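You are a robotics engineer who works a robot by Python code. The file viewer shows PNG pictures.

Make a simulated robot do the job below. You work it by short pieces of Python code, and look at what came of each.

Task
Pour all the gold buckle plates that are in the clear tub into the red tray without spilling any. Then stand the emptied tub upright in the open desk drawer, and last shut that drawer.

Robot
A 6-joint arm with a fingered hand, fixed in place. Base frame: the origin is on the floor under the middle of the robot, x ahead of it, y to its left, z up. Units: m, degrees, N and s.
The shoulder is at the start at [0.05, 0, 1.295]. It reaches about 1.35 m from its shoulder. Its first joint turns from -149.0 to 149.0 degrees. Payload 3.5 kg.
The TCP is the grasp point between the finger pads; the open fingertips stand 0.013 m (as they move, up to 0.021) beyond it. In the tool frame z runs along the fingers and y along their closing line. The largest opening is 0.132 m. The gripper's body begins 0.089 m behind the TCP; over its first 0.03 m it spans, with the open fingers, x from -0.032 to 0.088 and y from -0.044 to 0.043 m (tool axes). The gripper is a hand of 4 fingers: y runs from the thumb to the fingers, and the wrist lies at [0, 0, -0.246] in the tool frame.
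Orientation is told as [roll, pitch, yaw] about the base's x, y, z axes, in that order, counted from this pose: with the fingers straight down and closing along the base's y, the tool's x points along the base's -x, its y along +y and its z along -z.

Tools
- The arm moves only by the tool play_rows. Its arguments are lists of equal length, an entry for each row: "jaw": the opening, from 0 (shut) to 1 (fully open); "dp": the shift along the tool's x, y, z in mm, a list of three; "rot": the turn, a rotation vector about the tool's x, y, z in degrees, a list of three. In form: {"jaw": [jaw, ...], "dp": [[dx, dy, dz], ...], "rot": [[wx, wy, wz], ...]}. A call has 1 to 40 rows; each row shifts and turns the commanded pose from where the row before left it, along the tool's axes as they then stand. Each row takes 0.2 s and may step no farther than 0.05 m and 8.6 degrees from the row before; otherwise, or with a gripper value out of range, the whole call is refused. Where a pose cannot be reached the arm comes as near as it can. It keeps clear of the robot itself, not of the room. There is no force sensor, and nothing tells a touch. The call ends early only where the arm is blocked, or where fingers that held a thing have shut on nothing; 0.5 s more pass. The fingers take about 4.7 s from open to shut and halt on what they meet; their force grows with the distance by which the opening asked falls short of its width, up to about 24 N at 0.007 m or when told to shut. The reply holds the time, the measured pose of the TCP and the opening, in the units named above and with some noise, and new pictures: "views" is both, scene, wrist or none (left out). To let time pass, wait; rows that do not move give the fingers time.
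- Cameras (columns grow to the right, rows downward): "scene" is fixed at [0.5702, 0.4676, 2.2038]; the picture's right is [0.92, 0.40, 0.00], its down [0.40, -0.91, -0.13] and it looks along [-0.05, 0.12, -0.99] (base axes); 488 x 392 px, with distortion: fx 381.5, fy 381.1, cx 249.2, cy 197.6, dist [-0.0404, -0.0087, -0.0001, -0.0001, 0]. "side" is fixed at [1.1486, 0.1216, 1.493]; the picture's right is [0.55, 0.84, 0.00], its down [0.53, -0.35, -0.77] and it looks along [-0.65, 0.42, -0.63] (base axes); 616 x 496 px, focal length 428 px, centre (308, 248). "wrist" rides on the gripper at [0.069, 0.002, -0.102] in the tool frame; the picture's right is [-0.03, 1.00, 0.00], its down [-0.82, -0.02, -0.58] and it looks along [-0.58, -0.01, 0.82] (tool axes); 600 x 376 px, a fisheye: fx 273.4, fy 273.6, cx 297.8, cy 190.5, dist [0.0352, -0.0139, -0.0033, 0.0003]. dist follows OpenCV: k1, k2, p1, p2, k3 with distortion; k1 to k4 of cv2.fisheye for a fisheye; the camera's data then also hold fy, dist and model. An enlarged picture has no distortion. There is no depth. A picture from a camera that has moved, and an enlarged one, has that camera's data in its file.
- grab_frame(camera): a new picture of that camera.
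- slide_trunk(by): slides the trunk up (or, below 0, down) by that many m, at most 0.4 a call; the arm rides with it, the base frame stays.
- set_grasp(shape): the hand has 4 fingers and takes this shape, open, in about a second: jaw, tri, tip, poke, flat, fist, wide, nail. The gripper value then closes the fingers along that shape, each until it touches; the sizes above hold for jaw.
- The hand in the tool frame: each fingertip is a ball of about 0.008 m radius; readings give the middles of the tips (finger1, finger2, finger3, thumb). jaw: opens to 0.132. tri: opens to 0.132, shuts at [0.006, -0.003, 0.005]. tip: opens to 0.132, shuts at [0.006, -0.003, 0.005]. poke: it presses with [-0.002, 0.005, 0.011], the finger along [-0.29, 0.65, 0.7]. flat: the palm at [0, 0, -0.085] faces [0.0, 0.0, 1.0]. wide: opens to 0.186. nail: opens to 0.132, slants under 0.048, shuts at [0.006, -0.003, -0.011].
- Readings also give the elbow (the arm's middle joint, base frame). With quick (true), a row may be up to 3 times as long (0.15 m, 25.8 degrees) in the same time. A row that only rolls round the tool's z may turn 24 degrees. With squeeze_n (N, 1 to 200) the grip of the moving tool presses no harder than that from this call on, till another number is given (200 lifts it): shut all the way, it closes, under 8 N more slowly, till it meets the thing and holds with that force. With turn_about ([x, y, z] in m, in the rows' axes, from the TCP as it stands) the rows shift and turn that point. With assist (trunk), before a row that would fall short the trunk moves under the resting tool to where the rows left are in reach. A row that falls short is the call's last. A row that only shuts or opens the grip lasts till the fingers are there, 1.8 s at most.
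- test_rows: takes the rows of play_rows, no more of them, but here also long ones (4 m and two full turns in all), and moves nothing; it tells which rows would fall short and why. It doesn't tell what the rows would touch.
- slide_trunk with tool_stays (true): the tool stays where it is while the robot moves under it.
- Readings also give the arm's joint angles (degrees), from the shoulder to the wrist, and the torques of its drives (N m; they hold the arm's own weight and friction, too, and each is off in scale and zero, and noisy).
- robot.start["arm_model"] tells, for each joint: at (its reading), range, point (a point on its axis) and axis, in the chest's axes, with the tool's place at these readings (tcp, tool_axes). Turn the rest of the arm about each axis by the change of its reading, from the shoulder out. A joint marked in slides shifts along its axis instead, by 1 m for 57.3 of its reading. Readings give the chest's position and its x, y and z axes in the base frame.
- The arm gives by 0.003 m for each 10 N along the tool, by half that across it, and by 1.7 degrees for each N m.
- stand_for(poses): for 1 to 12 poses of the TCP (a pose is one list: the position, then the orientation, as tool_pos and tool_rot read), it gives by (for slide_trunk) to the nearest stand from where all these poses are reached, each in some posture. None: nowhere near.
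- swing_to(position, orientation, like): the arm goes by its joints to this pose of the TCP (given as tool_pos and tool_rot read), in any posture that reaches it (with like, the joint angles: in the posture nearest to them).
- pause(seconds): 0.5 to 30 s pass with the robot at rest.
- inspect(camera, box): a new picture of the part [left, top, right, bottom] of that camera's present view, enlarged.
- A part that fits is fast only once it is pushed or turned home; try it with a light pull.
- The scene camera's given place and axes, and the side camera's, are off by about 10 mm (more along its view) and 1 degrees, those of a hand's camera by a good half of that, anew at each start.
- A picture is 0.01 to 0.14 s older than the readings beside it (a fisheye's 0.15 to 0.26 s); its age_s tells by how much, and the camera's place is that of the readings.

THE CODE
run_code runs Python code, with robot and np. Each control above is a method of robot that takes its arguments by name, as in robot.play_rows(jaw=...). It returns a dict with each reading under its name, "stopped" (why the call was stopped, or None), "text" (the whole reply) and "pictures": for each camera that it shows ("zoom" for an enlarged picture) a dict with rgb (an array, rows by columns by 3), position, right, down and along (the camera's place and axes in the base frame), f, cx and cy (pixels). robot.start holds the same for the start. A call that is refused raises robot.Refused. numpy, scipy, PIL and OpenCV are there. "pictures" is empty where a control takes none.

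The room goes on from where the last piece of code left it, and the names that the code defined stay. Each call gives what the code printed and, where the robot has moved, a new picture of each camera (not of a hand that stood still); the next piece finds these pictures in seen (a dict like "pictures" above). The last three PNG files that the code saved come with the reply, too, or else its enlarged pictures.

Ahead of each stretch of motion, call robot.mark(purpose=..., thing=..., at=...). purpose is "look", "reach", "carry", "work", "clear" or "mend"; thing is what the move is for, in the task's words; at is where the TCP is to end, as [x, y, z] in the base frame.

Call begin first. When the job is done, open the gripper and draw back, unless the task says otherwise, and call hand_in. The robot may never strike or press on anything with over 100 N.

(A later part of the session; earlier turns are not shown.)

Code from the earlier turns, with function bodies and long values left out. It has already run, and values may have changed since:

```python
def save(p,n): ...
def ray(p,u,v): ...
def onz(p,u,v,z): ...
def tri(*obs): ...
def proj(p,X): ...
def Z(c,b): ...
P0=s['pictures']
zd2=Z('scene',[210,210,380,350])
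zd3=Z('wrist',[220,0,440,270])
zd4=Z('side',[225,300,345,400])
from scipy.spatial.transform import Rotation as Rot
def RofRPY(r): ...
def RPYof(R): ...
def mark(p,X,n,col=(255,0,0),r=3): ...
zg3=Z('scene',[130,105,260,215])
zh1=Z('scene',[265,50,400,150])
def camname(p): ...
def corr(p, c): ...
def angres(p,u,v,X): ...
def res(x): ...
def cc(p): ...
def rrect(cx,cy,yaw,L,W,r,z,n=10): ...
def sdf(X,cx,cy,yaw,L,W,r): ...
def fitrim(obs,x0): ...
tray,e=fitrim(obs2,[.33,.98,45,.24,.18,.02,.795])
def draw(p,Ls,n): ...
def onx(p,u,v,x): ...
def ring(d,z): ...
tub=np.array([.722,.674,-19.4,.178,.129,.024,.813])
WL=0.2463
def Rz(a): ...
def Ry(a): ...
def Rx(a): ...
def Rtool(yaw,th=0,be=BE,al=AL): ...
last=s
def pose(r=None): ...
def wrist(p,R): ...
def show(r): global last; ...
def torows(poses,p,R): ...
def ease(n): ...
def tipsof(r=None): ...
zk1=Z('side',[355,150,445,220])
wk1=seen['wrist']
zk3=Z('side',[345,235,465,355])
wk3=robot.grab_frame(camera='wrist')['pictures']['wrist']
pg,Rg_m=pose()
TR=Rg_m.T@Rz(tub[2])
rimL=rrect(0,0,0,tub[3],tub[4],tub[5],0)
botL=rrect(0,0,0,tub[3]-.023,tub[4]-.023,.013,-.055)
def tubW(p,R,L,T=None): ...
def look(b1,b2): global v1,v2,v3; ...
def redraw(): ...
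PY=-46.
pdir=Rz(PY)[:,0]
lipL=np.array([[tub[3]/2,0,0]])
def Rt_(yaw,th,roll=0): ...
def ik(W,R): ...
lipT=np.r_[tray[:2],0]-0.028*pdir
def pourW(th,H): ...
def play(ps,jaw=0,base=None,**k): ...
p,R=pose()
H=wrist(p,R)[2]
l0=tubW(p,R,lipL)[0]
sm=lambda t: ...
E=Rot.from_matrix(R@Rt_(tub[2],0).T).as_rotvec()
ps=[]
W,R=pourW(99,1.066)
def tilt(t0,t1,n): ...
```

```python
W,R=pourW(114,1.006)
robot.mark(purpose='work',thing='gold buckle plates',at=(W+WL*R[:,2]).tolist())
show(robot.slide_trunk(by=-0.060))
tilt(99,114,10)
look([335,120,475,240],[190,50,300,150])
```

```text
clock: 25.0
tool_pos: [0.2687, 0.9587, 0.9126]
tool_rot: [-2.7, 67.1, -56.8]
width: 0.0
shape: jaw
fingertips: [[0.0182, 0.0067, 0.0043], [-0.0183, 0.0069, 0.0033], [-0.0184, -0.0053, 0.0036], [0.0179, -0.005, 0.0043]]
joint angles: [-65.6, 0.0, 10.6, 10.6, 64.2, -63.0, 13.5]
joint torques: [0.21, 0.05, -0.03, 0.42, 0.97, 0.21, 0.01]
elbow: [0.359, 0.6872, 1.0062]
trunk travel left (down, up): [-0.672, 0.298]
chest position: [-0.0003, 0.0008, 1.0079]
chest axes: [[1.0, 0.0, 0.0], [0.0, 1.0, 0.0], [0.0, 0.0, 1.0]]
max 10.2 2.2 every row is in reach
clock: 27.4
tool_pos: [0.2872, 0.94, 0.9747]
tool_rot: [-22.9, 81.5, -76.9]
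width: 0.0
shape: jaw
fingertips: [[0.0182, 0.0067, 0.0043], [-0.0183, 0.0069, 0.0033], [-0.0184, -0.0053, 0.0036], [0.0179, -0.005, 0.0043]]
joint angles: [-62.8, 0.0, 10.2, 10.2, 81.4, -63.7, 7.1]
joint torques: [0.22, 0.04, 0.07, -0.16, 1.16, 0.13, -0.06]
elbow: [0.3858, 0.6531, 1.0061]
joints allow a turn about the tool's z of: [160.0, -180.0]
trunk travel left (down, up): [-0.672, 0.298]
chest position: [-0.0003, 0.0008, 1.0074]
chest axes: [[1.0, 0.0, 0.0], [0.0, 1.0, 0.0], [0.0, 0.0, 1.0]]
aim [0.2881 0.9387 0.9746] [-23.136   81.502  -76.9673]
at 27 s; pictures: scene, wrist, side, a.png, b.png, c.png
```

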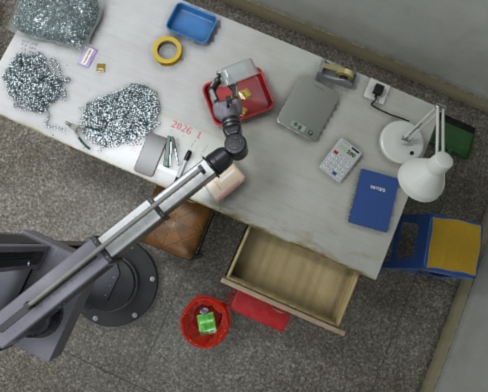

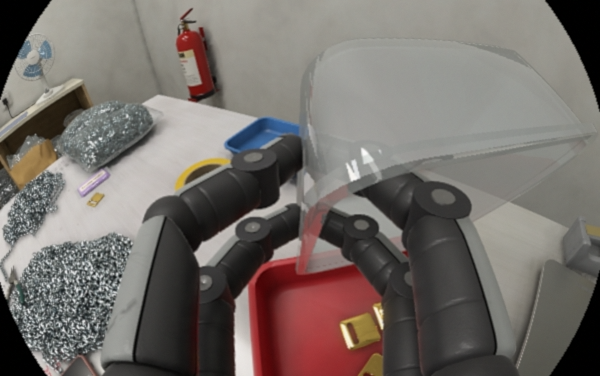

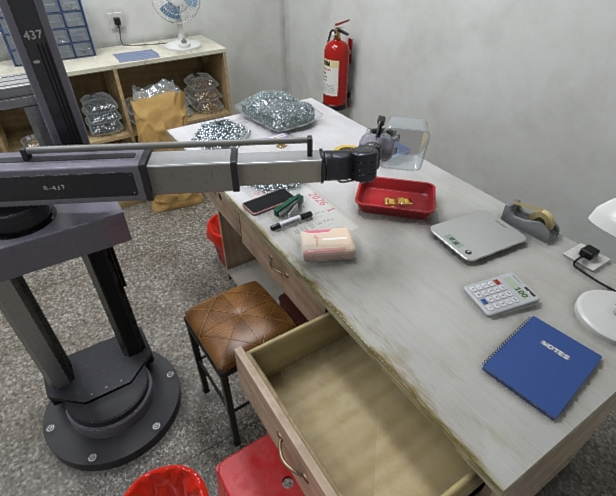

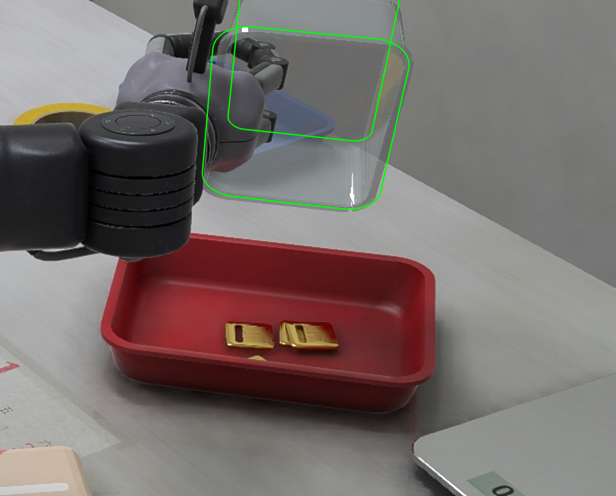

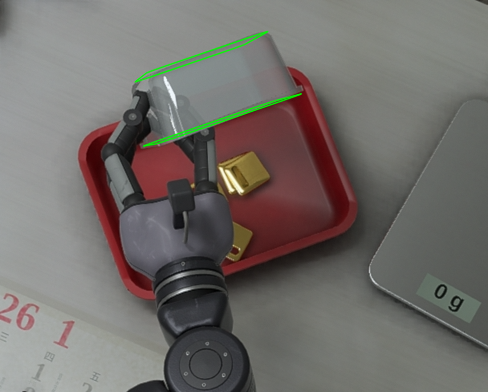

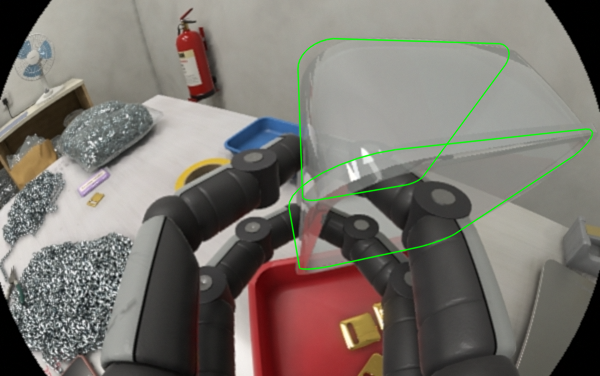

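```python
def intool(pic,u,v,p,R,x):
    o,d=ray(pic,u,v);o=R.T@(o-p);d=R.T@d;return o+d*(x-o[0])/d[0]
for uv in[(150,266),(289,226),(188,313),(275,289)]: print('shut',intool(cc(zk3),*uv,pg,Rg_m,-.0295))
print('shut w',intool(cc(wk3),446,198,pg,Rg_m,.0295))
pk,Rk=np.array([0.6812,0.6262,1.0872]),RofRPY([10.2,-31.0,-24.6])
for uv in[(141,203),(505,107),(205,320),(493,243)]: print('open',intool(cc(zk1),*uv,pk,Rk,-.0295))
print('open w',intool(cc(wk1),479,202,pk,Rk,.0295))
zq=Z('side',[290,215,370,275])
print('tissue',[onz(cc(zg3),u,v,.79) for u,v in[(360,190),(425,262),(328,345),(266,272)]])
print('scale',[onz(cc(zh1),u,v,.775) for u,v in[(135,107),(268,180),(178,345),(43,270)]])
obst={'tray':(tray[:6],.795),'tissue':([.425,.66,72,.15,.12,.01],.805),'scale':([.555,1.04,-8,.18,.21,.01],.78),'calc':([.79,.91,-14,.11,.15,.01],.776)}
def clear(p,R):
    X=np.r_[tubW(p,R,rimL),tubW(p,R,botL)];m=X[:,2].min()-.758;w='desk'
    for k,(b,z) in obst.items():
        for x in X:
            if sdf(x,*b)<.03 and x[2]-z<m: m=x[2]-z;w=k
    return round(m,3),w
def path_drawer(p,R,H,n=27):
    W0=wrist(p,R);W0[2]=H;Rf=Rt_(0,0,1);Wf=wrist(np.array([.775,.415,0]),Rf);Wf[2]=H
    E=Rot.from_matrix(R@Rt_(PY,114).T).as_rotvec();ps=[]
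    for a in ease(n):
        Rr=Rot.from_rotvec(E*(1-a)).as_matrix()@Rt_(PY*(1-a),114*(1-a),a)
        ps.append((W0+(Wf-W0)*a+WL*Rr[:,2],Rr))
    return ps
for q in path_drawer(*pose(),1.14): print(q[0],clear(*q),ik(wrist(*q),q[1]))
```

```text
shut [-0.0295 -0.0375 -0.0372]
shut [-0.0295  0.0396 -0.0373]
shut [-0.0295 -0.0236 -0.0068]
shut [-0.0295  0.0247 -0.0062]
shut w [ 0.0295  0.0354 -0.0439]
open [-0.0295 -0.0487 -0.0435]
open [-0.0295  0.0488 -0.0438]
open [-0.0295 -0.0391 -0.0109]
open [-0.0295  0.0386 -0.0112]
open w [ 0.0295  0.0484 -0.0458]
tissue [array([0.3903, 0.7417, 0.79  ]), array([0.4836, 0.6991, 0.79  ]), array([0.4269, 0.5789, 0.79  ]), array([0.3365, 0.6226, 0.79  ])]
scale [array([0.5196, 1.1666, 0.775 ]), array([0.6832, 1.1487, 0.775 ]), array([0.664 , 0.9396, 0.775 ]), array([0.5002, 0.9572, 0.775 ])]
[0.2876 0.9379 1.1045] (np.float64(0.197), 'tray') [62.73  0.83 80.78 63.96]
[0.289  0.9317 1.0989] (np.float64(0.191), 'tray') [62.45  0.83 79.39 64.83]
[0.2913 0.9215 1.09  ] (np.float64(0.181), 'tray') [61.98  0.83 77.2  66.24]
[0.295  0.9075 1.0782] (np.float64(0.168), 'tray') [61.36  0.82 74.31 68.14]
[0.3002 0.8898 1.0638] (np.float64(0.153), 'tray') [60.57  0.82 70.84 70.47]
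[0.3076 0.8684 1.0474] (np.float64(0.137), 'tray') [59.63  0.81 66.87 73.15]
[0.3173 0.8436 1.0295] (np.float64(0.119), 'tray') [58.56  0.8  62.46 76.07]
[0.3298 0.8157 1.0106] (np.float64(0.105), 'tray') [57.36  0.79 57.67 79.09]
[0.3455 0.7852 0.9915] (np.float64(0.091), 'tray') [56.03  0.78 52.51 82.05]
[0.3646 0.7526 0.9728] (np.float64(0.06), 'tissue') [54.6   0.77 47.03 84.78]
[0.3871 0.7186 0.9551] (np.float64(0.042), 'tissue') [53.08  0.76 41.27 87.08]
[0.4129 0.6841 0.939 ] (np.float64(0.026), 'tissue') [51.47  0.76 35.3  88.77]
[0.4417 0.6499 0.9251] (np.float64(0.014), 'tissue') [49.8   0.75 29.24 89.71]
[0.4729 0.6166 0.9137] (np.float64(0.009), 'tissue') [48.08  0.74 23.25 89.8 ]
[0.5059 0.585  0.9051] (np.float64(0.048), 'desk') [46.35  0.73 17.48 89.01]
[0.54   0.5558 0.8994] (np.float64(0.048), 'desk') [44.61  0.73 12.1  87.38]
[0.5741 0.5292 0.8966] (np.float64(0.051), 'desk') [42.89  0.72  7.25 85.01]
[0.6076 0.5056 0.8964] (np.float64(0.058), 'desk') [41.22  0.72  3.01 82.05]
[0.6394 0.485  0.8985] (np.float64(0.067), 'desk') [39.63  0.72 -0.57 78.68]
[0.669  0.4675 0.9024] (np.float64(0.078), 'desk') [38.13  0.71 -3.5  75.1 ]
[0.6957 0.4528 0.9076] (np.float64(0.091), 'desk') [36.76  0.71 -5.82 71.51]
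[0.719  0.4409 0.9135] (np.float64(0.103), 'desk') [35.54  0.71 -7.57 68.08]
[0.7386 0.4314 0.9195] (np.float64(0.115), 'desk') [34.49  0.71 -8.85 64.98]
[0.7542 0.4242 0.9249] (np.float64(0.125), 'desk') [33.63  0.71 -9.72 62.37]
[0.7656 0.4191 0.9293] (np.float64(0.133), 'desk') [ 32.99   0.71 -10.27  60.37]
[0.7726 0.416  0.9322] (np.float64(0.139), 'desk') [ 32.6    0.71 -10.57  59.11]
[0.775  0.415  0.9332] (np.float64(0.14), 'desk') [ 32.46   0.71 -10.66  58.67]
at 27 s; pictures: 091_zoom.png
```

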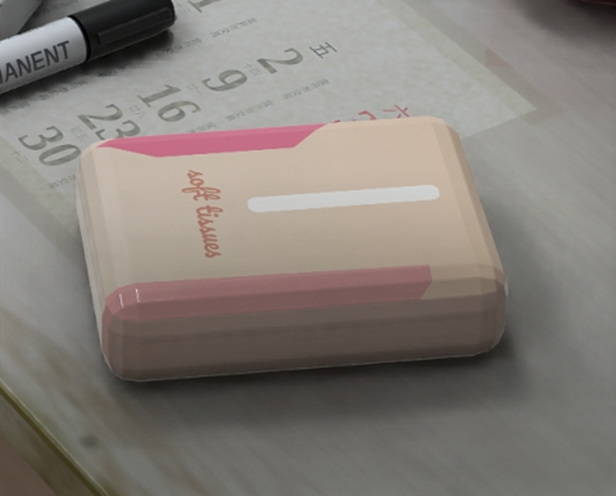

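```python
print(tri((cc(zq),255,205),(cc(zg3),336,271)))
obst['tissue']=([.409,.66,65,.14,.11,.01],.80);obst['scale']=([.592,1.053,-6,.175,.22,.01],.78)
def path_drawer(p,R,H,n=30):
    W0=wrist(p,R);W0[2]=H;Rf=Rt_(0,0,1);Wf=wrist(np.array([.775,.413,0]),Rf);Wf[2]=H
    E=Rot.from_matrix(R@Rt_(PY,114).T).as_rotvec();ps=[]
    for i in range(1,n+1):
        a=sm(i/26);b=sm((i-4)/26)
        Rr=Rot.from_rotvec(E*(1-a)).as_matrix()@Rt_(PY*(1-a),114*(1-b),b)
        ps.append((W0+(Wf-W0)*a+WL*Rr[:,2],Rr))
    return ps
cl=[clear(*q) for q in path_drawer(*pose(),1.132)];print([(float(a),b) for a,b in cl])
if min(c[0] for c in cl)>=.025:
    robot.mark(purpose='carry',thing='clear tub',at=[.775,.413,.62])
    show(robot.slide_trunk(by=0.125))
    play(path_drawer(*pose(),last['chest position'][2]*.5+wrist(*pose())[2]*.5))
    c=tubW(*pose(),np.zeros((1,3)));u,v=proj(cc(P0['side']),c)[0];u2,v2_=proj(cc(P0['scene']),c)[0]
    look([u-80,v-65,u+80,v+65],[u2-50,v2_-40,u2+50,v2_+40])
```

```text
(array([0.4031, 0.6523, 0.7943]), [0.0001, 0.0001])
[(0.191, 'tray'), (0.191, 'tray'), (0.191, 'tray'), (0.191, 'tray'), (0.189, 'tray'), (0.182, 'tray'), (0.172, 'tray'), (0.158, 'tray'), (0.142, 'tray'), (0.144, 'tray'), (0.101, 'tissue'), (0.083, 'tissue'), (0.067, 'tissue'), (0.05, 'tissue'), (0.032, 'tissue'), (0.018, 'tissue'), (0.048, 'desk'), (0.042, 'desk'), (0.039, 'desk'), (0.041, 'desk'), (0.047, 'desk'), (0.056, 'desk'), (0.067, 'desk'), (0.08, 'desk'), (0.093, 'desk'), (0.105, 'desk'), (0.116, 'desk'), (0.125, 'desk'), (0.131, 'desk'), (0.132, 'desk')]
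at 27 s; pictures: none, as the robot has not moved
```

```python
def path_drawer(p,R,H,n=30):
    W0=wrist(p,R);W0[2]=H;Rf=Rt_(0,0,1);Wf=wrist(np.array([.775,.413,0]),Rf);Wf[2]=H
    E=Rot.from_matrix(R@Rt_(PY,114).T).as_rotvec();ps=[]
    for i in range(1,n+1):
        a=sm(i/26);b=sm((i-5)/25)
        Rr=Rot.from_rotvec(E*(1-a)).as_matrix()@Rt_(PY*(1-a),114*(1-b),b)
        ps.append((W0+(Wf-W0)*a+WL*Rr[:,2],Rr))
    return ps
cl=[clear(*q) for q in path_drawer(*pose(),1.137)];print(min(cl))
if min(c[0] for c in cl)>=.025:
    robot.mark(purpose='carry',thing='clear tub',at=[.775,.413,.62])
    show(robot.slide_trunk(by=0.13))
    play(path_drawer(*pose(),last['chest position'][2]*.5+wrist(*pose())[2]*.5))
    c=tubW(*pose(),np.zeros((1,3)));u,v=proj(cc(P0['side']),c)[0].astype(int).tolist();u2,v2_=proj(cc(P0['scene']),c)[0].astype(int).tolist()
    look([u-80,v-65,u+80,v+65],[u2-50,v2_-40,u2+50,v2_+40])
```

```text
(np.float64(0.03), 'tissue')
clock: 29.4
tool_pos: [0.2873, 0.9395, 1.1034]
tool_rot: [-23.1, 81.7, -77.1]
width: 0.0
shape: jaw
fingertips: [[0.0182, 0.0067, 0.0043], [-0.0183, 0.0069, 0.0033], [-0.0184, -0.0053, 0.0036], [0.0179, -0.005, 0.0043]]
joint angles: [-62.8, 0.0, 10.2, 10.2, 81.4, -63.7, 7.1]
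joint torques: [0.35, 0.01, -0.29, -0.45, 1.17, 0.09, -0.06]
elbow: [0.3858, 0.6526, 1.1372]
trunk travel left (down, up): [-0.802, 0.168]
chest position: [-0.0002, -0.0001, 1.1373]
chest axes: [[1.0, 0.0, 0.0], [0.0, 1.0, -0.0001], [0.0, 0.0001, 1.0]]
max 47.6 7.2 would fall short: row 16, 18, 19, 20, 22, 24 (row 16: the arm can't take that pose from this posture; short by 0.045 m and 7.0 degrees; another posture of the arm reaches the last pose; with assist the robot looks for a place from which the rows are in reach)
Traceback (most recent call last):
  File "code26", line 13, in <module>
    play(path_drawer(*pose(),last['chest position'][2]*.5+wrist(*pose())[2]*.5))
    ~~~~^^^^^^^^^^^^^^^^^^^^^^^^^^^^^^^^^^^^^^^^^^^^^^^^^^^^^^^^^^^^^^^^^^^^^^^^
  File "code21", line 7, in play
    if not t['text'].startswith('every'): raise RuntimeError('not in reach')
                                          ^^^^^^^^^^^^^^^^^^^^^^^^^^^^^^^^^^
RuntimeError: not in reach
at 29 s; pictures: scene, wrist, side
```

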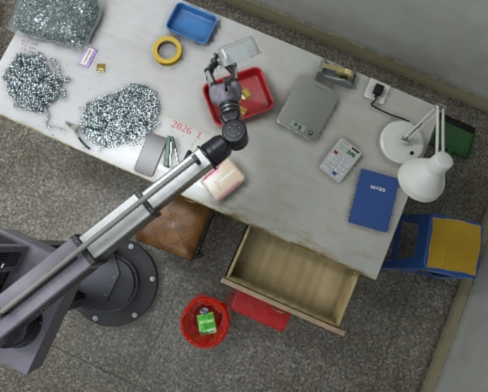

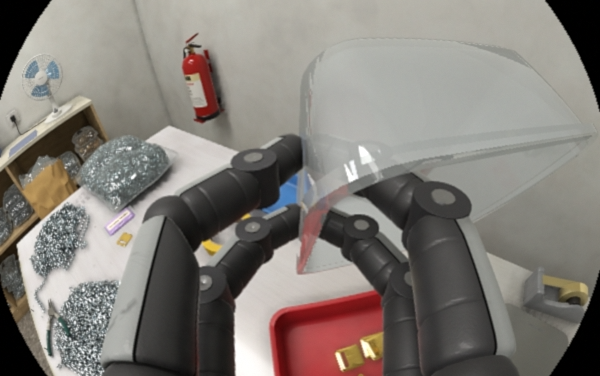

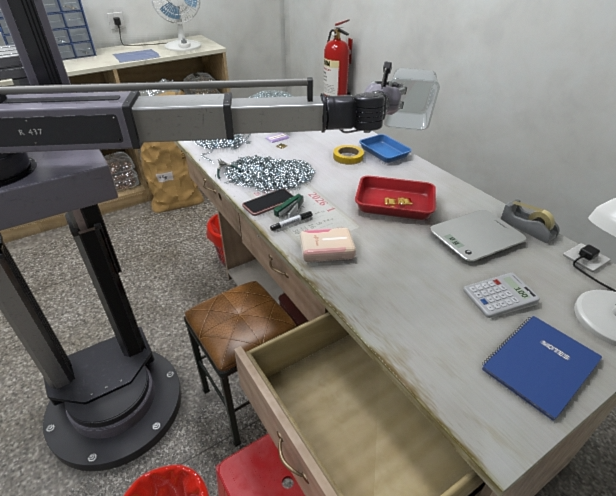

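```python
p,R=pose();H0=wrist(p,R)[2];print(H0)
print([ik(wrist(*q),q[1]).tolist() for q in path_drawer(p,R,H0)][12:22])
for dz in(-.003,-.002,-.001,0,.001,.002,.003):
    dp,ro=torows(path_drawer(p,R,H0+dz),p,R)
    print(dz,robot.test_rows(jaw=[0]*len(dp),dp=dp,rot=ro)['text'][:70])
```

```text
1.1361041910713743
[[48.88, 0.74, 54.69, 96.97], [47.07, 0.74, 48.3, 99.09], [45.26, 0.73, 41.59, 100.26], [43.46, 0.72, 34.78, 100.36], [41.7, 0.72, 28.15, 99.33], [40.01, 0.71, 21.95, 97.21], [38.41, 0.71, 16.38, 94.16], [36.95, 0.71, 11.51, 90.38], [35.64, 0.71, 7.37, 86.1], [34.51, 0.71, 3.89, 81.57]]
-0.003 every row is in reach
fingertips at the last pose, as now bent (base f
-0.002 every row is in reach
fingertips at the last pose, as now bent (base f
-0.001 every row is in reach
fingertips at the last pose, as now bent (base f
0 would fall short: row 16, 19, 20, 22, 26 (row 16: the arm can't take t
0.001 would fall short: row 15, 17, 19, 20, 22, 24 (row 15: the arm can't ta
0.002 would fall short: row 14, 17, 18, 19, 20, 22, 23, 25 (row 14: the arm 
0.003 would fall short: row 13, 16, 17, 18, 19, 20, 22, 23, 25 (row 13: the
at 29 s; pictures: scene, wrist, side
```

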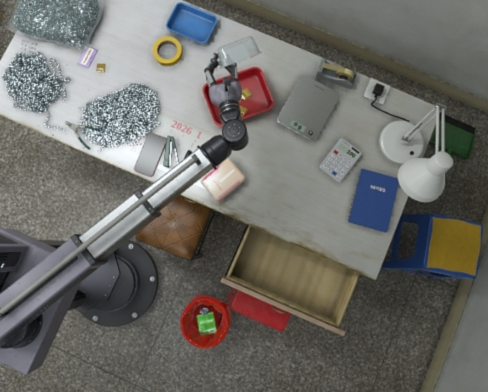

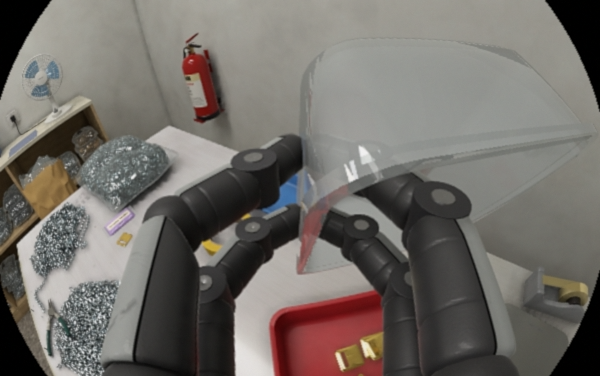

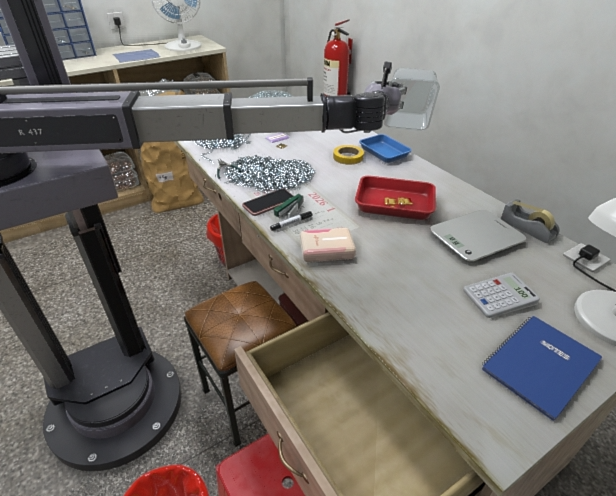

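```python
ps=path_drawer(p,R,H0)
ps=[(q[0]+[0,0,-.0025*min(1,(i+1)/16)],q[1]) for i,q in enumerate(ps)]
play(ps)
def looktub():
    c=tubW(*pose(),np.zeros((1,3)));u,v=proj(cc(P0['side']),c)[0].astype(int).tolist();u2,v2_=proj(cc(P0['scene']),c)[0].astype(int).tolist()
    look([u-80,v-60,u+80,min(496,v+70)],[u2-50,v2_-40,u2+50,v2_+40])
looktub()
```

```text
max 47.6 7.2 every row is in reach
clock: 32.7
tool_pos: [0.4056, 0.6149, 0.9647]
tool_rot: [3.4, 45.7, -25.4]
width: 0.0
shape: jaw
fingertips: [[0.0182, 0.0067, 0.0043], [-0.0183, 0.0069, 0.0033], [-0.0184, -0.0053, 0.0036], [0.0179, -0.005, 0.0043]]
joint angles: [-46.0, 0.0, 7.3, 7.3, 44.9, -100.0, -13.1]
joint torques: [-0.51, 0.03, 0.29, 0.27, 0.8, -0.07, 0.01]
elbow: [0.4912, 0.4552, 1.1349]
out of reach, approached as far as the arm can: row 15 (row 15: the arm can't take that pose from this posture; short by 0.024 m and 3.0 degrees)
joints allow a turn about the tool's z of: [180.0, -160.0]
trunk travel left (down, up): [-0.802, 0.168]
chest position: [-0.0001, -0.0003, 1.1374]
chest axes: [[1.0, 0.0001, -0.0001], [-0.0001, 1.0, 0.0], [0.0001, 0.0, 1.0]]
aim [0.775  0.413  0.9269] [ 11.3633 -31.1059  -5.7018]
at 33 s; pictures: scene, wrist, side, a.png, b.png, c.png
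```

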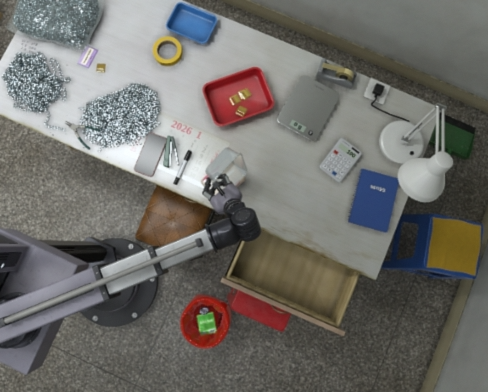

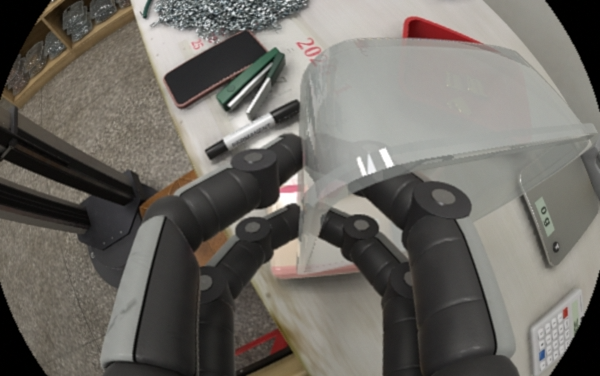

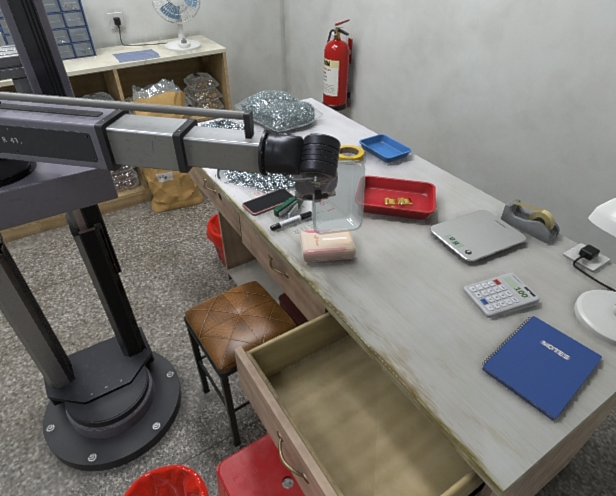

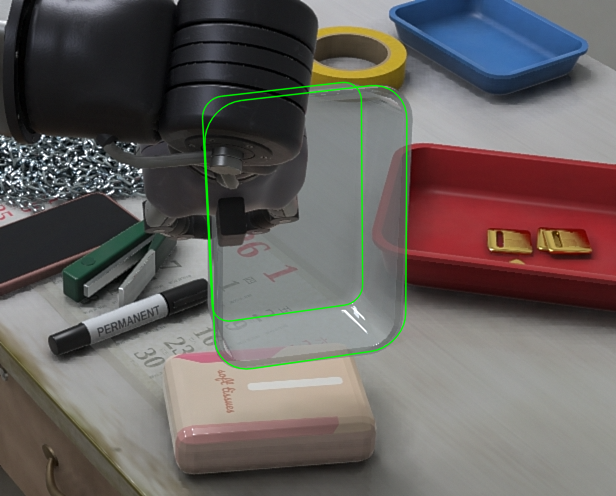

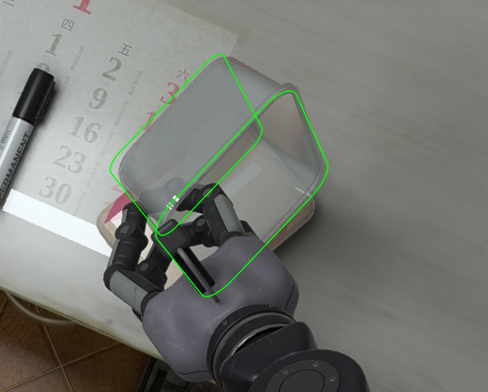

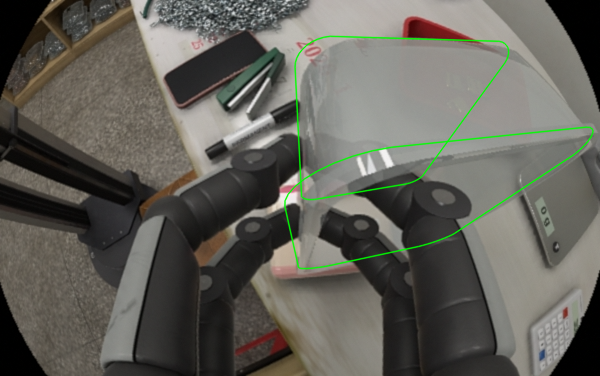

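```python
p,R=pose();H0=wrist(p,R)[2];print(H0)
yw,th,rl=Rot.from_matrix(R@TR).as_euler('ZYX',degrees=True);print(yw,th,rl)
def path2(dz,n=24):
    W0=wrist(p,R);Rf=Rt_(0,0,1);Wf=wrist(np.array([.775,.413,0]),Rf);Wf[2]=H0+dz;ps=[]
    for i in range(1,n+1):
        a=sm(i/(n-4));b=sm(i/n)
        Rr=Rt_(yw*(1-a),th*(1-b),rl+(1-rl)*b)
        ps.append((W0+(Wf-W0)*a+WL*Rr[:,2],Rr))
    return ps
print(min(clear(*q) for q in path2(0)))
for dz in(-.005,-.004,-.003,-.002,-.001,0,.001,.002,.003,.004,.005):
    dp,ro=torows(path2(dz),p,R)
    print(dz,robot.test_rows(jaw=[0]*len(dp),dp=dp,rot=ro)['text'][:50].split('\n')[0])
print(robot.test_rows(jaw=[0],dp=[[0,0,0]],rot=[[0,0,0]])['text'],tipsof())
print(robot.test_rows(jaw=[0],dp=[[0,0,3000]],rot=[[0,0,0]])['text'],tipsof()+3*R[:,2])
```

```text
1.1364169005559062
-18.38409785097306 77.1449906231001 1.0267916611829864
(np.float64(0.025), 'tissue')
-0.005 every row is in reach
-0.004 every row is in reach
-0.003 every row is in reach
-0.002 would fall short: row 16 (row 16: the arm can't ta
-0.001 would fall short: row 14 (row 14: the arm can't ta
0 would fall short: row 12 (row 12: the arm can't ta
0.001 would fall short: row 11 (row 11: the arm can't ta
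0.002 would fall short: row 10 (row 10: the arm can't ta
0.003 would fall short: row 8 (row 8: the arm can't take
0.004 would fall short: row 8 (row 8: the arm can't take
0.005 would fall short: row 7, 14 (row 7: the arm can't 
every row is in reach
fingertips at the last pose, as now bent (base frame): [[0.395, 0.629, 0.977], [0.418, 0.618, 0.951], [0.412, 0.608, 0.951], [0.39, 0.618, 0.976]] [[0.3946 0.6278 0.975 ]
 [0.4183 0.6167 0.9496]
 [0.4125 0.606  0.9488]
 [0.3893 0.6174 0.9743]]
Traceback (most recent call last):
  File "code29", line 15, in <module>
    print(robot.test_rows(jaw=[0],dp=[[0,0,3000]],rot=[[0,0,0]])['text'],tipsof()+3*R[:,2])
          ~~~~~~~~~~~~~~~^^^^^^^^^^^^^^^^^^^^^^^^^^^^^^^^^^^^^^^
Refused: 3000 is not a number from -1500 to 1500
at 33 s; pictures: scene, wrist, side
```

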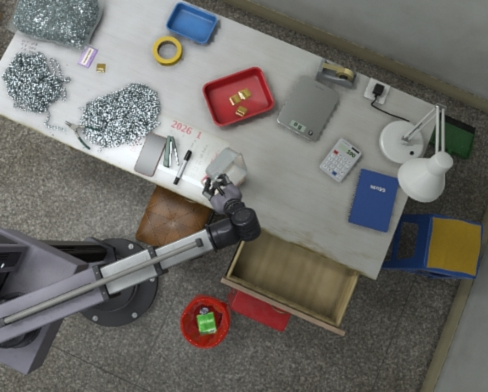

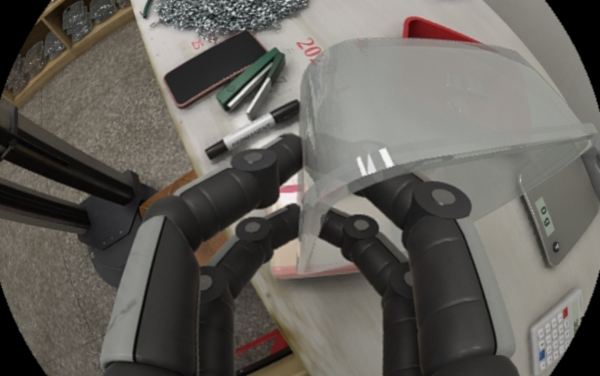

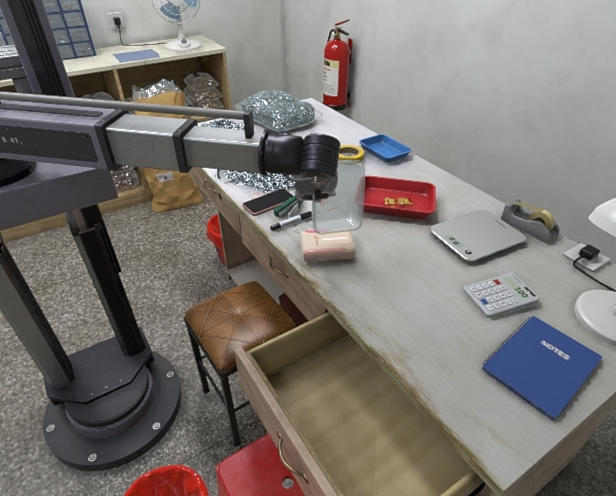

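```python
KEY='fingertips at the last pose, as now bent (base frame)'
def cmdpose(jaw=0):
    f=lambda d:np.array(robot.test_rows(jaw=[jaw]*2,dp=[list(d)]*2,rot=[[0,0,0]]*2)[KEY]).mean(0)
    A=[(f(e*1400),f(-e*1400)) for e in np.eye(3)]
    M=np.stack([(a-b)/2.8 for a,b in A],1);U,_,V=np.linalg.svd(M);M=U@V
    c=np.mean([a+b for a,b in A],0)/2
    return c-M@np.array(last['fingertips']).mean(0),M
pc,Rc=cmdpose();print(pc,RPYof(Rc),wrist(pc,Rc),'meas',pose()[0],last['tool_rot'],np.degrees(Rot.from_matrix(Rc@pose()[1].T).as_rotvec()))
p,R=pc,Rc;H0=wrist(p,R)[2];yw,th,rl=Rot.from_matrix(R@TR).as_euler('ZYX',degrees=True)
for dz in np.arange(-7,5)*.001:
    dp,ro=torows(path2(dz),p,R)
    print(dz,robot.test_rows(jaw=[0]*len(dp),dp=dp,rot=ro)['text'][:50].split('\n')[0])
```

```text
[0.4057 0.6163 0.9665] [  3.0708  45.4526 -25.555 ] [0.5582 0.5288 1.139 ] meas [0.4056 0.6149 0.9647] [3.4, 45.7, -25.4] [-0.3145 -0.1243  0.0801]
-0.007 would fall short: row 12, 20 (row 12: the arm can'
-0.006 would fall short: row 20 (row 20: the arm can't ta
-0.005 every row is in reach
-0.004 every row is in reach
-0.003 every row is in reach
-0.002 every row is in reach
-0.001 would fall short: row 16 (row 16: the arm can't ta
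0.0 would fall short: row 14 (row 14: the arm can't ta
0.001 would fall short: row 12 (row 12: the arm can't ta
0.002 would fall short: row 11 (row 11: the arm can't ta
0.003 would fall short: row 9 (row 9: the arm can't take
0.004 would fall short: row 8 (row 8: the arm can't take
at 33 s; pictures: scene, wrist, side
```

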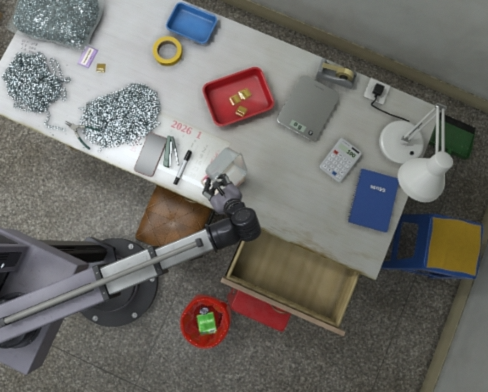

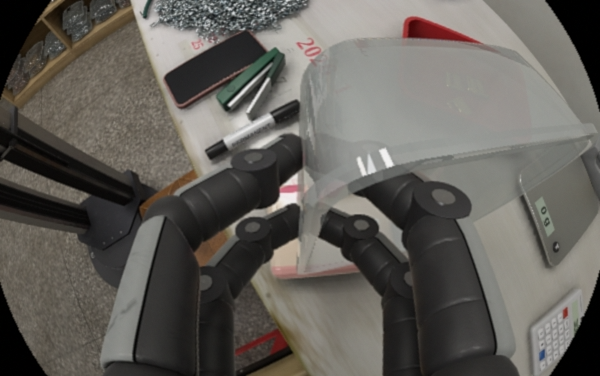

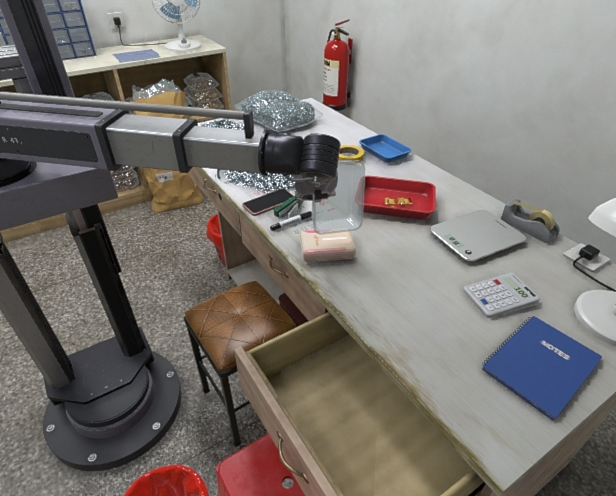

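```python
def centred(ps,base,jaw=0):
    jw=list(jaw) if np.ndim(jaw) else [jaw]*len(ps)
    sh=lambda dz:[(q[0]+[0,0,dz],q[1]) for q in ps];ok=[]
    for dz in np.arange(-16,17)*.0005:
        dp,ro=torows(sh(dz),*base)
        if robot.test_rows(jaw=jw,dp=dp,rot=ro)['text'].startswith('every'): ok.append(dz)
    print('band',min(ok),max(ok));return sh((min(ok)+max(ok))/2)
play(centred(path2(0),(pc,Rc)),base=(pc,Rc))
looktub()
```

```text
band -0.004 0.003
max 29.7 5.0 would fall short: row 14 (row 14: the arm can't take that pose from this posture; short by 0.019 m and 3.0 degrees; another posture of the arm reaches the last pose; with assist the robot looks for a place from which the rows are in reach)
Traceback (most recent call last):
  File "code31", line 8, in <module>
    play(centred(path2(0),(pc,Rc)),base=(pc,Rc))
    ~~~~^^^^^^^^^^^^^^^^^^^^^^^^^^^^^^^^^^^^^^^^
  File "code21", line 7, in play
    if not t['text'].startswith('every'): raise RuntimeError('not in reach')
                                          ^^^^^^^^^^^^^^^^^^^^^^^^^^^^^^^^^^
RuntimeError: not in reach
at 33 s; pictures: scene, wrist, side
```

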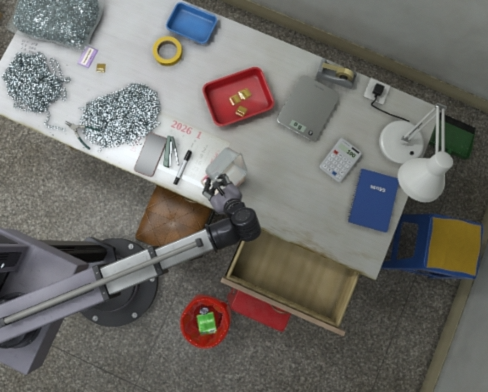

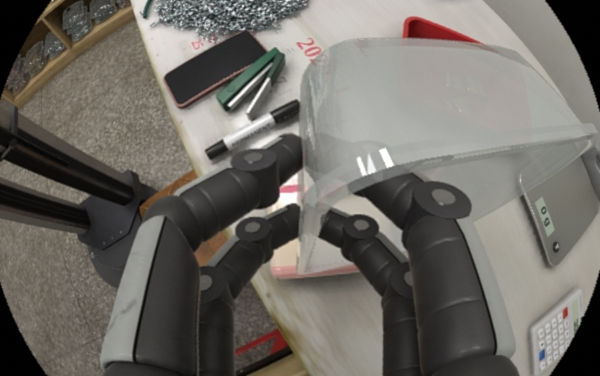

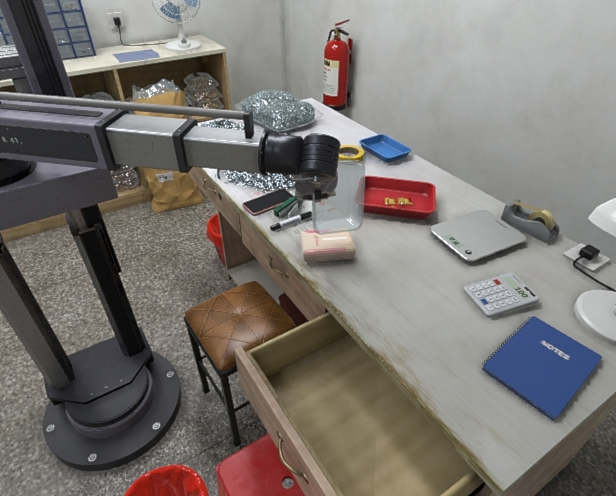

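```python
def T(ps,base):
    dp,ro=torows(ps,*base);return robot.test_rows(jaw=[0]*len(dp),dp=dp,rot=ro)
ps=path2(-.0035);t=T(ps,(pc,Rc));print(np.array(t[KEY]).mean(0),ps[-1][0]+ps[-1][1]@np.array(last['fingertips']).mean(0))
dzs=np.arange(-16,13)*.0005
print('const',''.join('o' if T([(q[0]+[0,0,dz],q[1]) for q in path2(0)],(pc,Rc))['text'].startswith('every') else '.' for dz in dzs))
p0=path2(0)
for k in(0,4,8,12,16,20,23):
    print('%5d'%k,''.join('o' if T(ps[:k]+[(p0[k][0]+[.015,0,dz],p0[k][1])],(pc,Rc))['text'].startswith('every') else '.' for dz in dzs))
print('      '+' '*16+'^0')
```

```text
[0.7775 0.4145 0.9255] [0.7772 0.4144 0.9257]
const ........oooooo........o......
    0 ........ooooooooooooo........
    4 .........oooooooooooo........
    8 .........ooooooooooo.........
   12 ......oooooooooo.............
   16 .....oooooooooo..............
   20 ....oooooooooooo.............
   23 .....oooooooooooo............
                      ^0
at 33 s; pictures: scene, wrist, side
```

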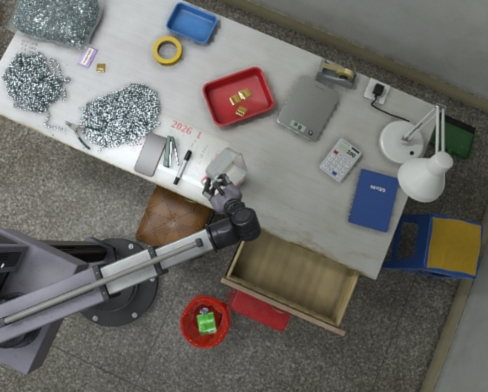

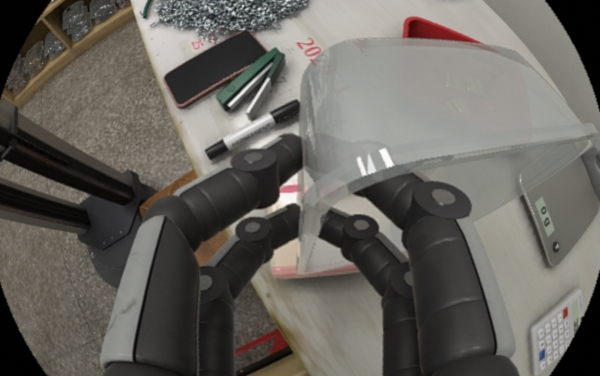

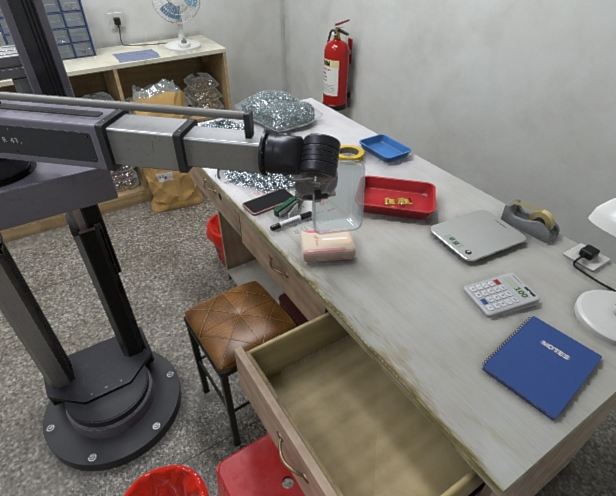

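```python
prof=np.interp(np.arange(24),[0,4,8,12,16,20,23],[-1,-.8,-1.2,-2.6,-3.2,-3.2,-3.0])*1e-3
play([(q[0]+[0,0,d],q[1]) for q,d in zip(p0,prof)],base=(pc,Rc))
looktub()
```

```text
max 29.7 5.0 every row is in reach
clock: 37.8
tool_pos: [0.7761, 0.4135, 0.9307]
tool_rot: [11.1, -31.1, -5.6]
width: 0.0
shape: jaw
fingertips: [[0.0182, 0.0067, 0.0043], [-0.0183, 0.0069, 0.0033], [-0.0177, -0.0057, 0.0038], [0.0179, -0.005, 0.0043]]
joint angles: [-32.3, 0.0, 6.5, 6.5, -10.8, -58.7, -52.2]
joint torques: [-0.61, 0.01, -0.22, -0.33, -0.25, 0.67, 0.07]
elbow: [0.5605, 0.3212, 1.1371]
joints allow a turn about the tool's z of: [220.0, -120.0]
trunk travel left (down, up): [-0.802, 0.168]
chest position: [0.0009, -0.0001, 1.1377]
chest axes: [[1.0, 0.0, 0.0], [0.0, 1.0, 0.0], [0.0, 0.0, 1.0]]
aim [0.775  0.413  0.9292] [ 11.3633 -31.1059  -5.7018]
at 38 s; pictures: scene, wrist, side, a.png, b.png, c.png
```

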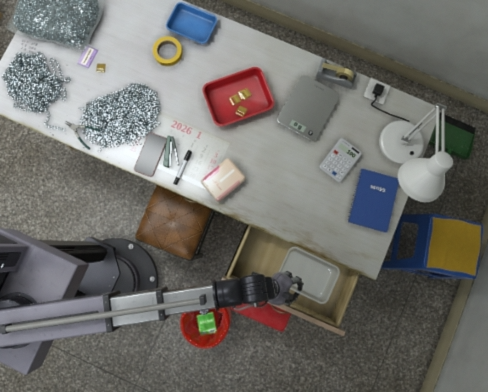

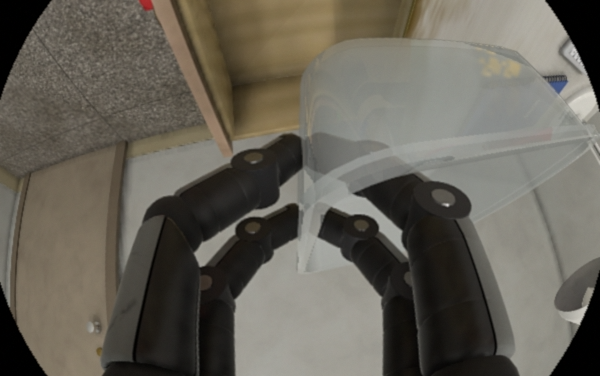

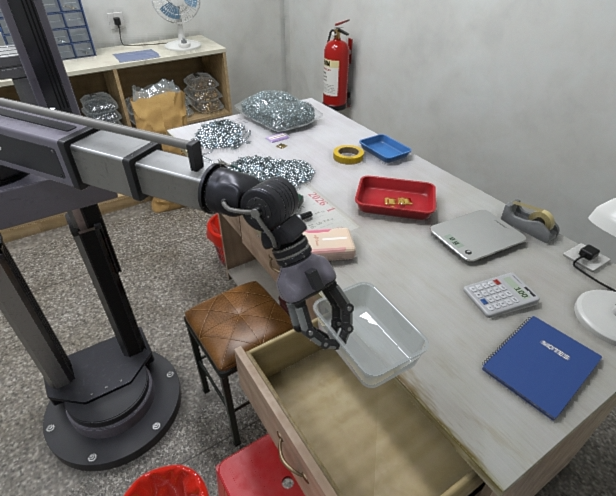

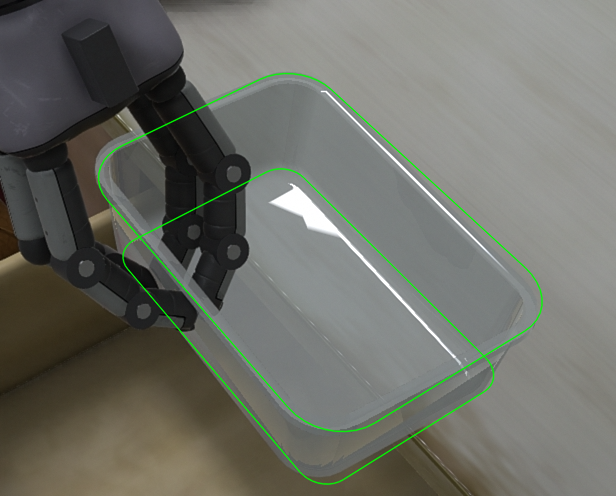

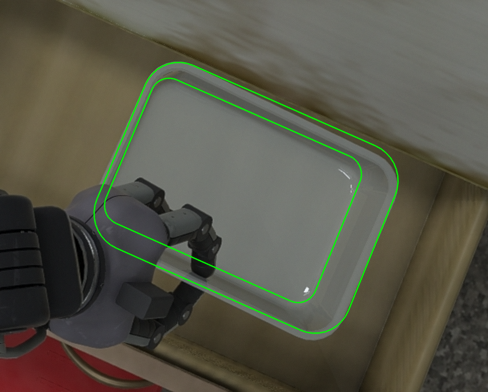

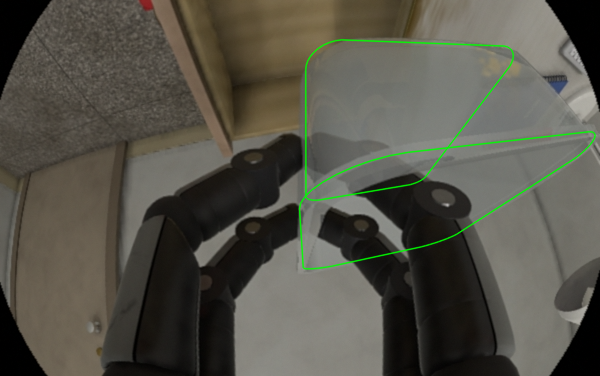

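```python
p,R=pose();X=tubW(p,R,rimL);B=tubW(p,R,botL);print('rim',X.min(0),X.max(0),'bot',B[:,2].min(),B[:,2].max())
for z in(.575,.58,.585,.59,.595):
    print(z,'L side',onz(cc(zd4),230,379,z)[0].round(4),onz(cc(zd4),600,186,z)[0].round(4),'L wrist',onz(cc(zd3),200,85,z)[0].round(4),onz(cc(zd3),440,74,z)[0].round(4),'R',onz(cc(zd3),290,462,z)[0].round(4),onz(cc(v2),405,257,z)[0].round(4))
body=np.array([[x,-.046,z] for x in(-.035,.035) for z in(-.085,-.11,-.138)]+[[x,-.06,-.044] for x in(-.03,.03)])
print(p+body@R.T-[0,0,.31])
zd5=Z('wrist',[150,0,320,170]);zd6=Z('scene',[205,205,275,290]);zd7=Z('side',[245,215,345,335])
```

```text
rim [0.7122 0.406  0.9507] [0.8903 0.535  0.9525] bot 0.8958175513548916 0.8973164939940121
0.575 L side 0.5628 0.5641 L wrist 0.5747 0.5738 R 1.0287 1.0142
0.58 L side 0.5659 0.5673 L wrist 0.5748 0.574 R 1.0249 1.0128
0.585 L side 0.5691 0.5704 L wrist 0.575 0.5741 R 1.021 1.0115
0.59 L side 0.5722 0.5736 L wrist 0.5751 0.5742 R 1.0171 1.0101
0.595 L side 0.5754 0.5767 L wrist 0.5752 0.5744 R 1.0133 1.0088
[[0.7616 0.3531 0.7026]
 [0.7485 0.3496 0.7236]
 [0.7339 0.3456 0.7471]
 [0.7019 0.359  0.6665]
 [0.6889 0.3554 0.6875]
 [0.6742 0.3514 0.711 ]
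 [0.7788 0.3456 0.6633]
 [0.7277 0.3506 0.6323]]
at 38 s; pictures: 416_zoom.png, 417_zoom.png, 418_zoom.png
```

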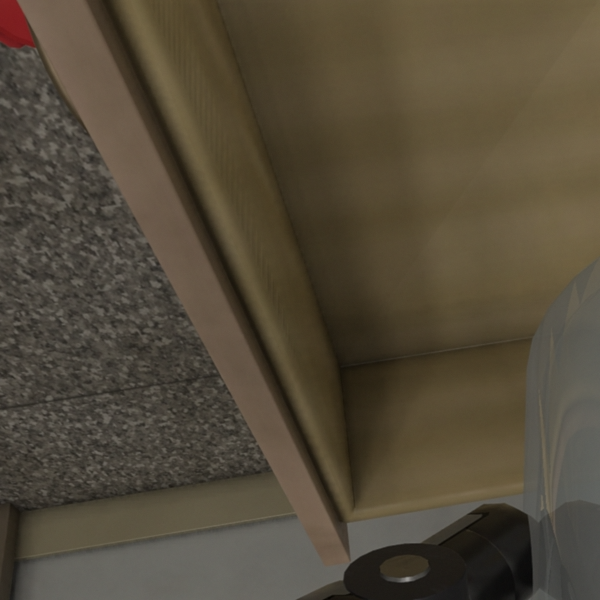

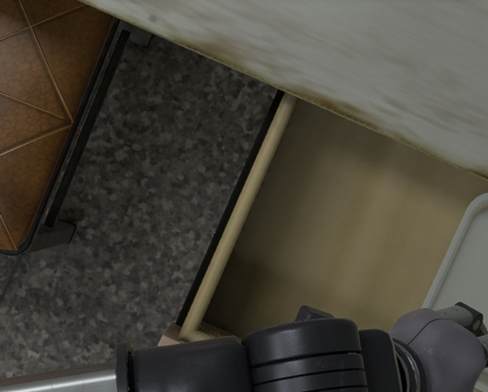

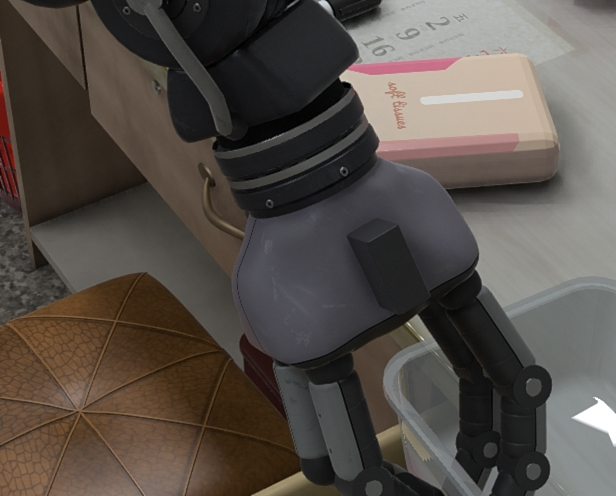

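```python
print('floor corner',tri((cc(zd5),340,367),(cc(zd3),203,464),(cc(zd2),343,301)))
print('top corner',tri((cc(zd5),354,512),(cc(zd3),201,521)),[onz(cc(zd5),u,v,.708) for u,v in[(354,512),(240,260),(135,20)]])
print('front in',[onz(cc(zd5),u,v,.721) for u,v in[(350,562),(88,0)]])
show(robot.slide_trunk(by=-0.285))
looktub()
```

```text
floor corner (array([1.0173, 0.3412, 0.5954]), [0.0036, 0.0032, 0.0029])
top corner (array([0.9839, 0.3449, 0.7411]), [0.0003, 0.0003]) [array([1.0286, 0.3364, 0.708 ]), array([0.8553, 0.3334, 0.708 ]), array([0.7776, 0.333 , 0.708 ])]
front in [array([1.0637, 0.3241, 0.721 ]), array([0.7666, 0.3266, 0.721 ])]
clock: 41.4
tool_pos: [0.7758, 0.4121, 0.645]
tool_rot: [11.2, -31.1, -5.7]
width: 0.0
shape: jaw
fingertips: [[0.0182, 0.0067, 0.0043], [-0.0183, 0.0069, 0.0033], [-0.0177, -0.0057, 0.0038], [0.0179, -0.005, 0.0043]]
joint angles: [-32.3, 0.0, 6.5, 6.5, -10.6, -58.7, -52.3]
joint torques: [0.27, 0.03, 0.14, 0.08, -0.13, 0.53, -0.01]
elbow: [0.5619, 0.323, 0.8523]
trunk travel left (down, up): [-0.517, 0.453]
chest position: [0.0012, -0.0003, 0.8515]
chest axes: [[1.0, 0.0, -0.0001], [0.0, 1.0, -0.0001], [0.0001, 0.0001, 1.0]]
at 41 s; pictures: scene, wrist, side, a.png, b.png, c.png
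```

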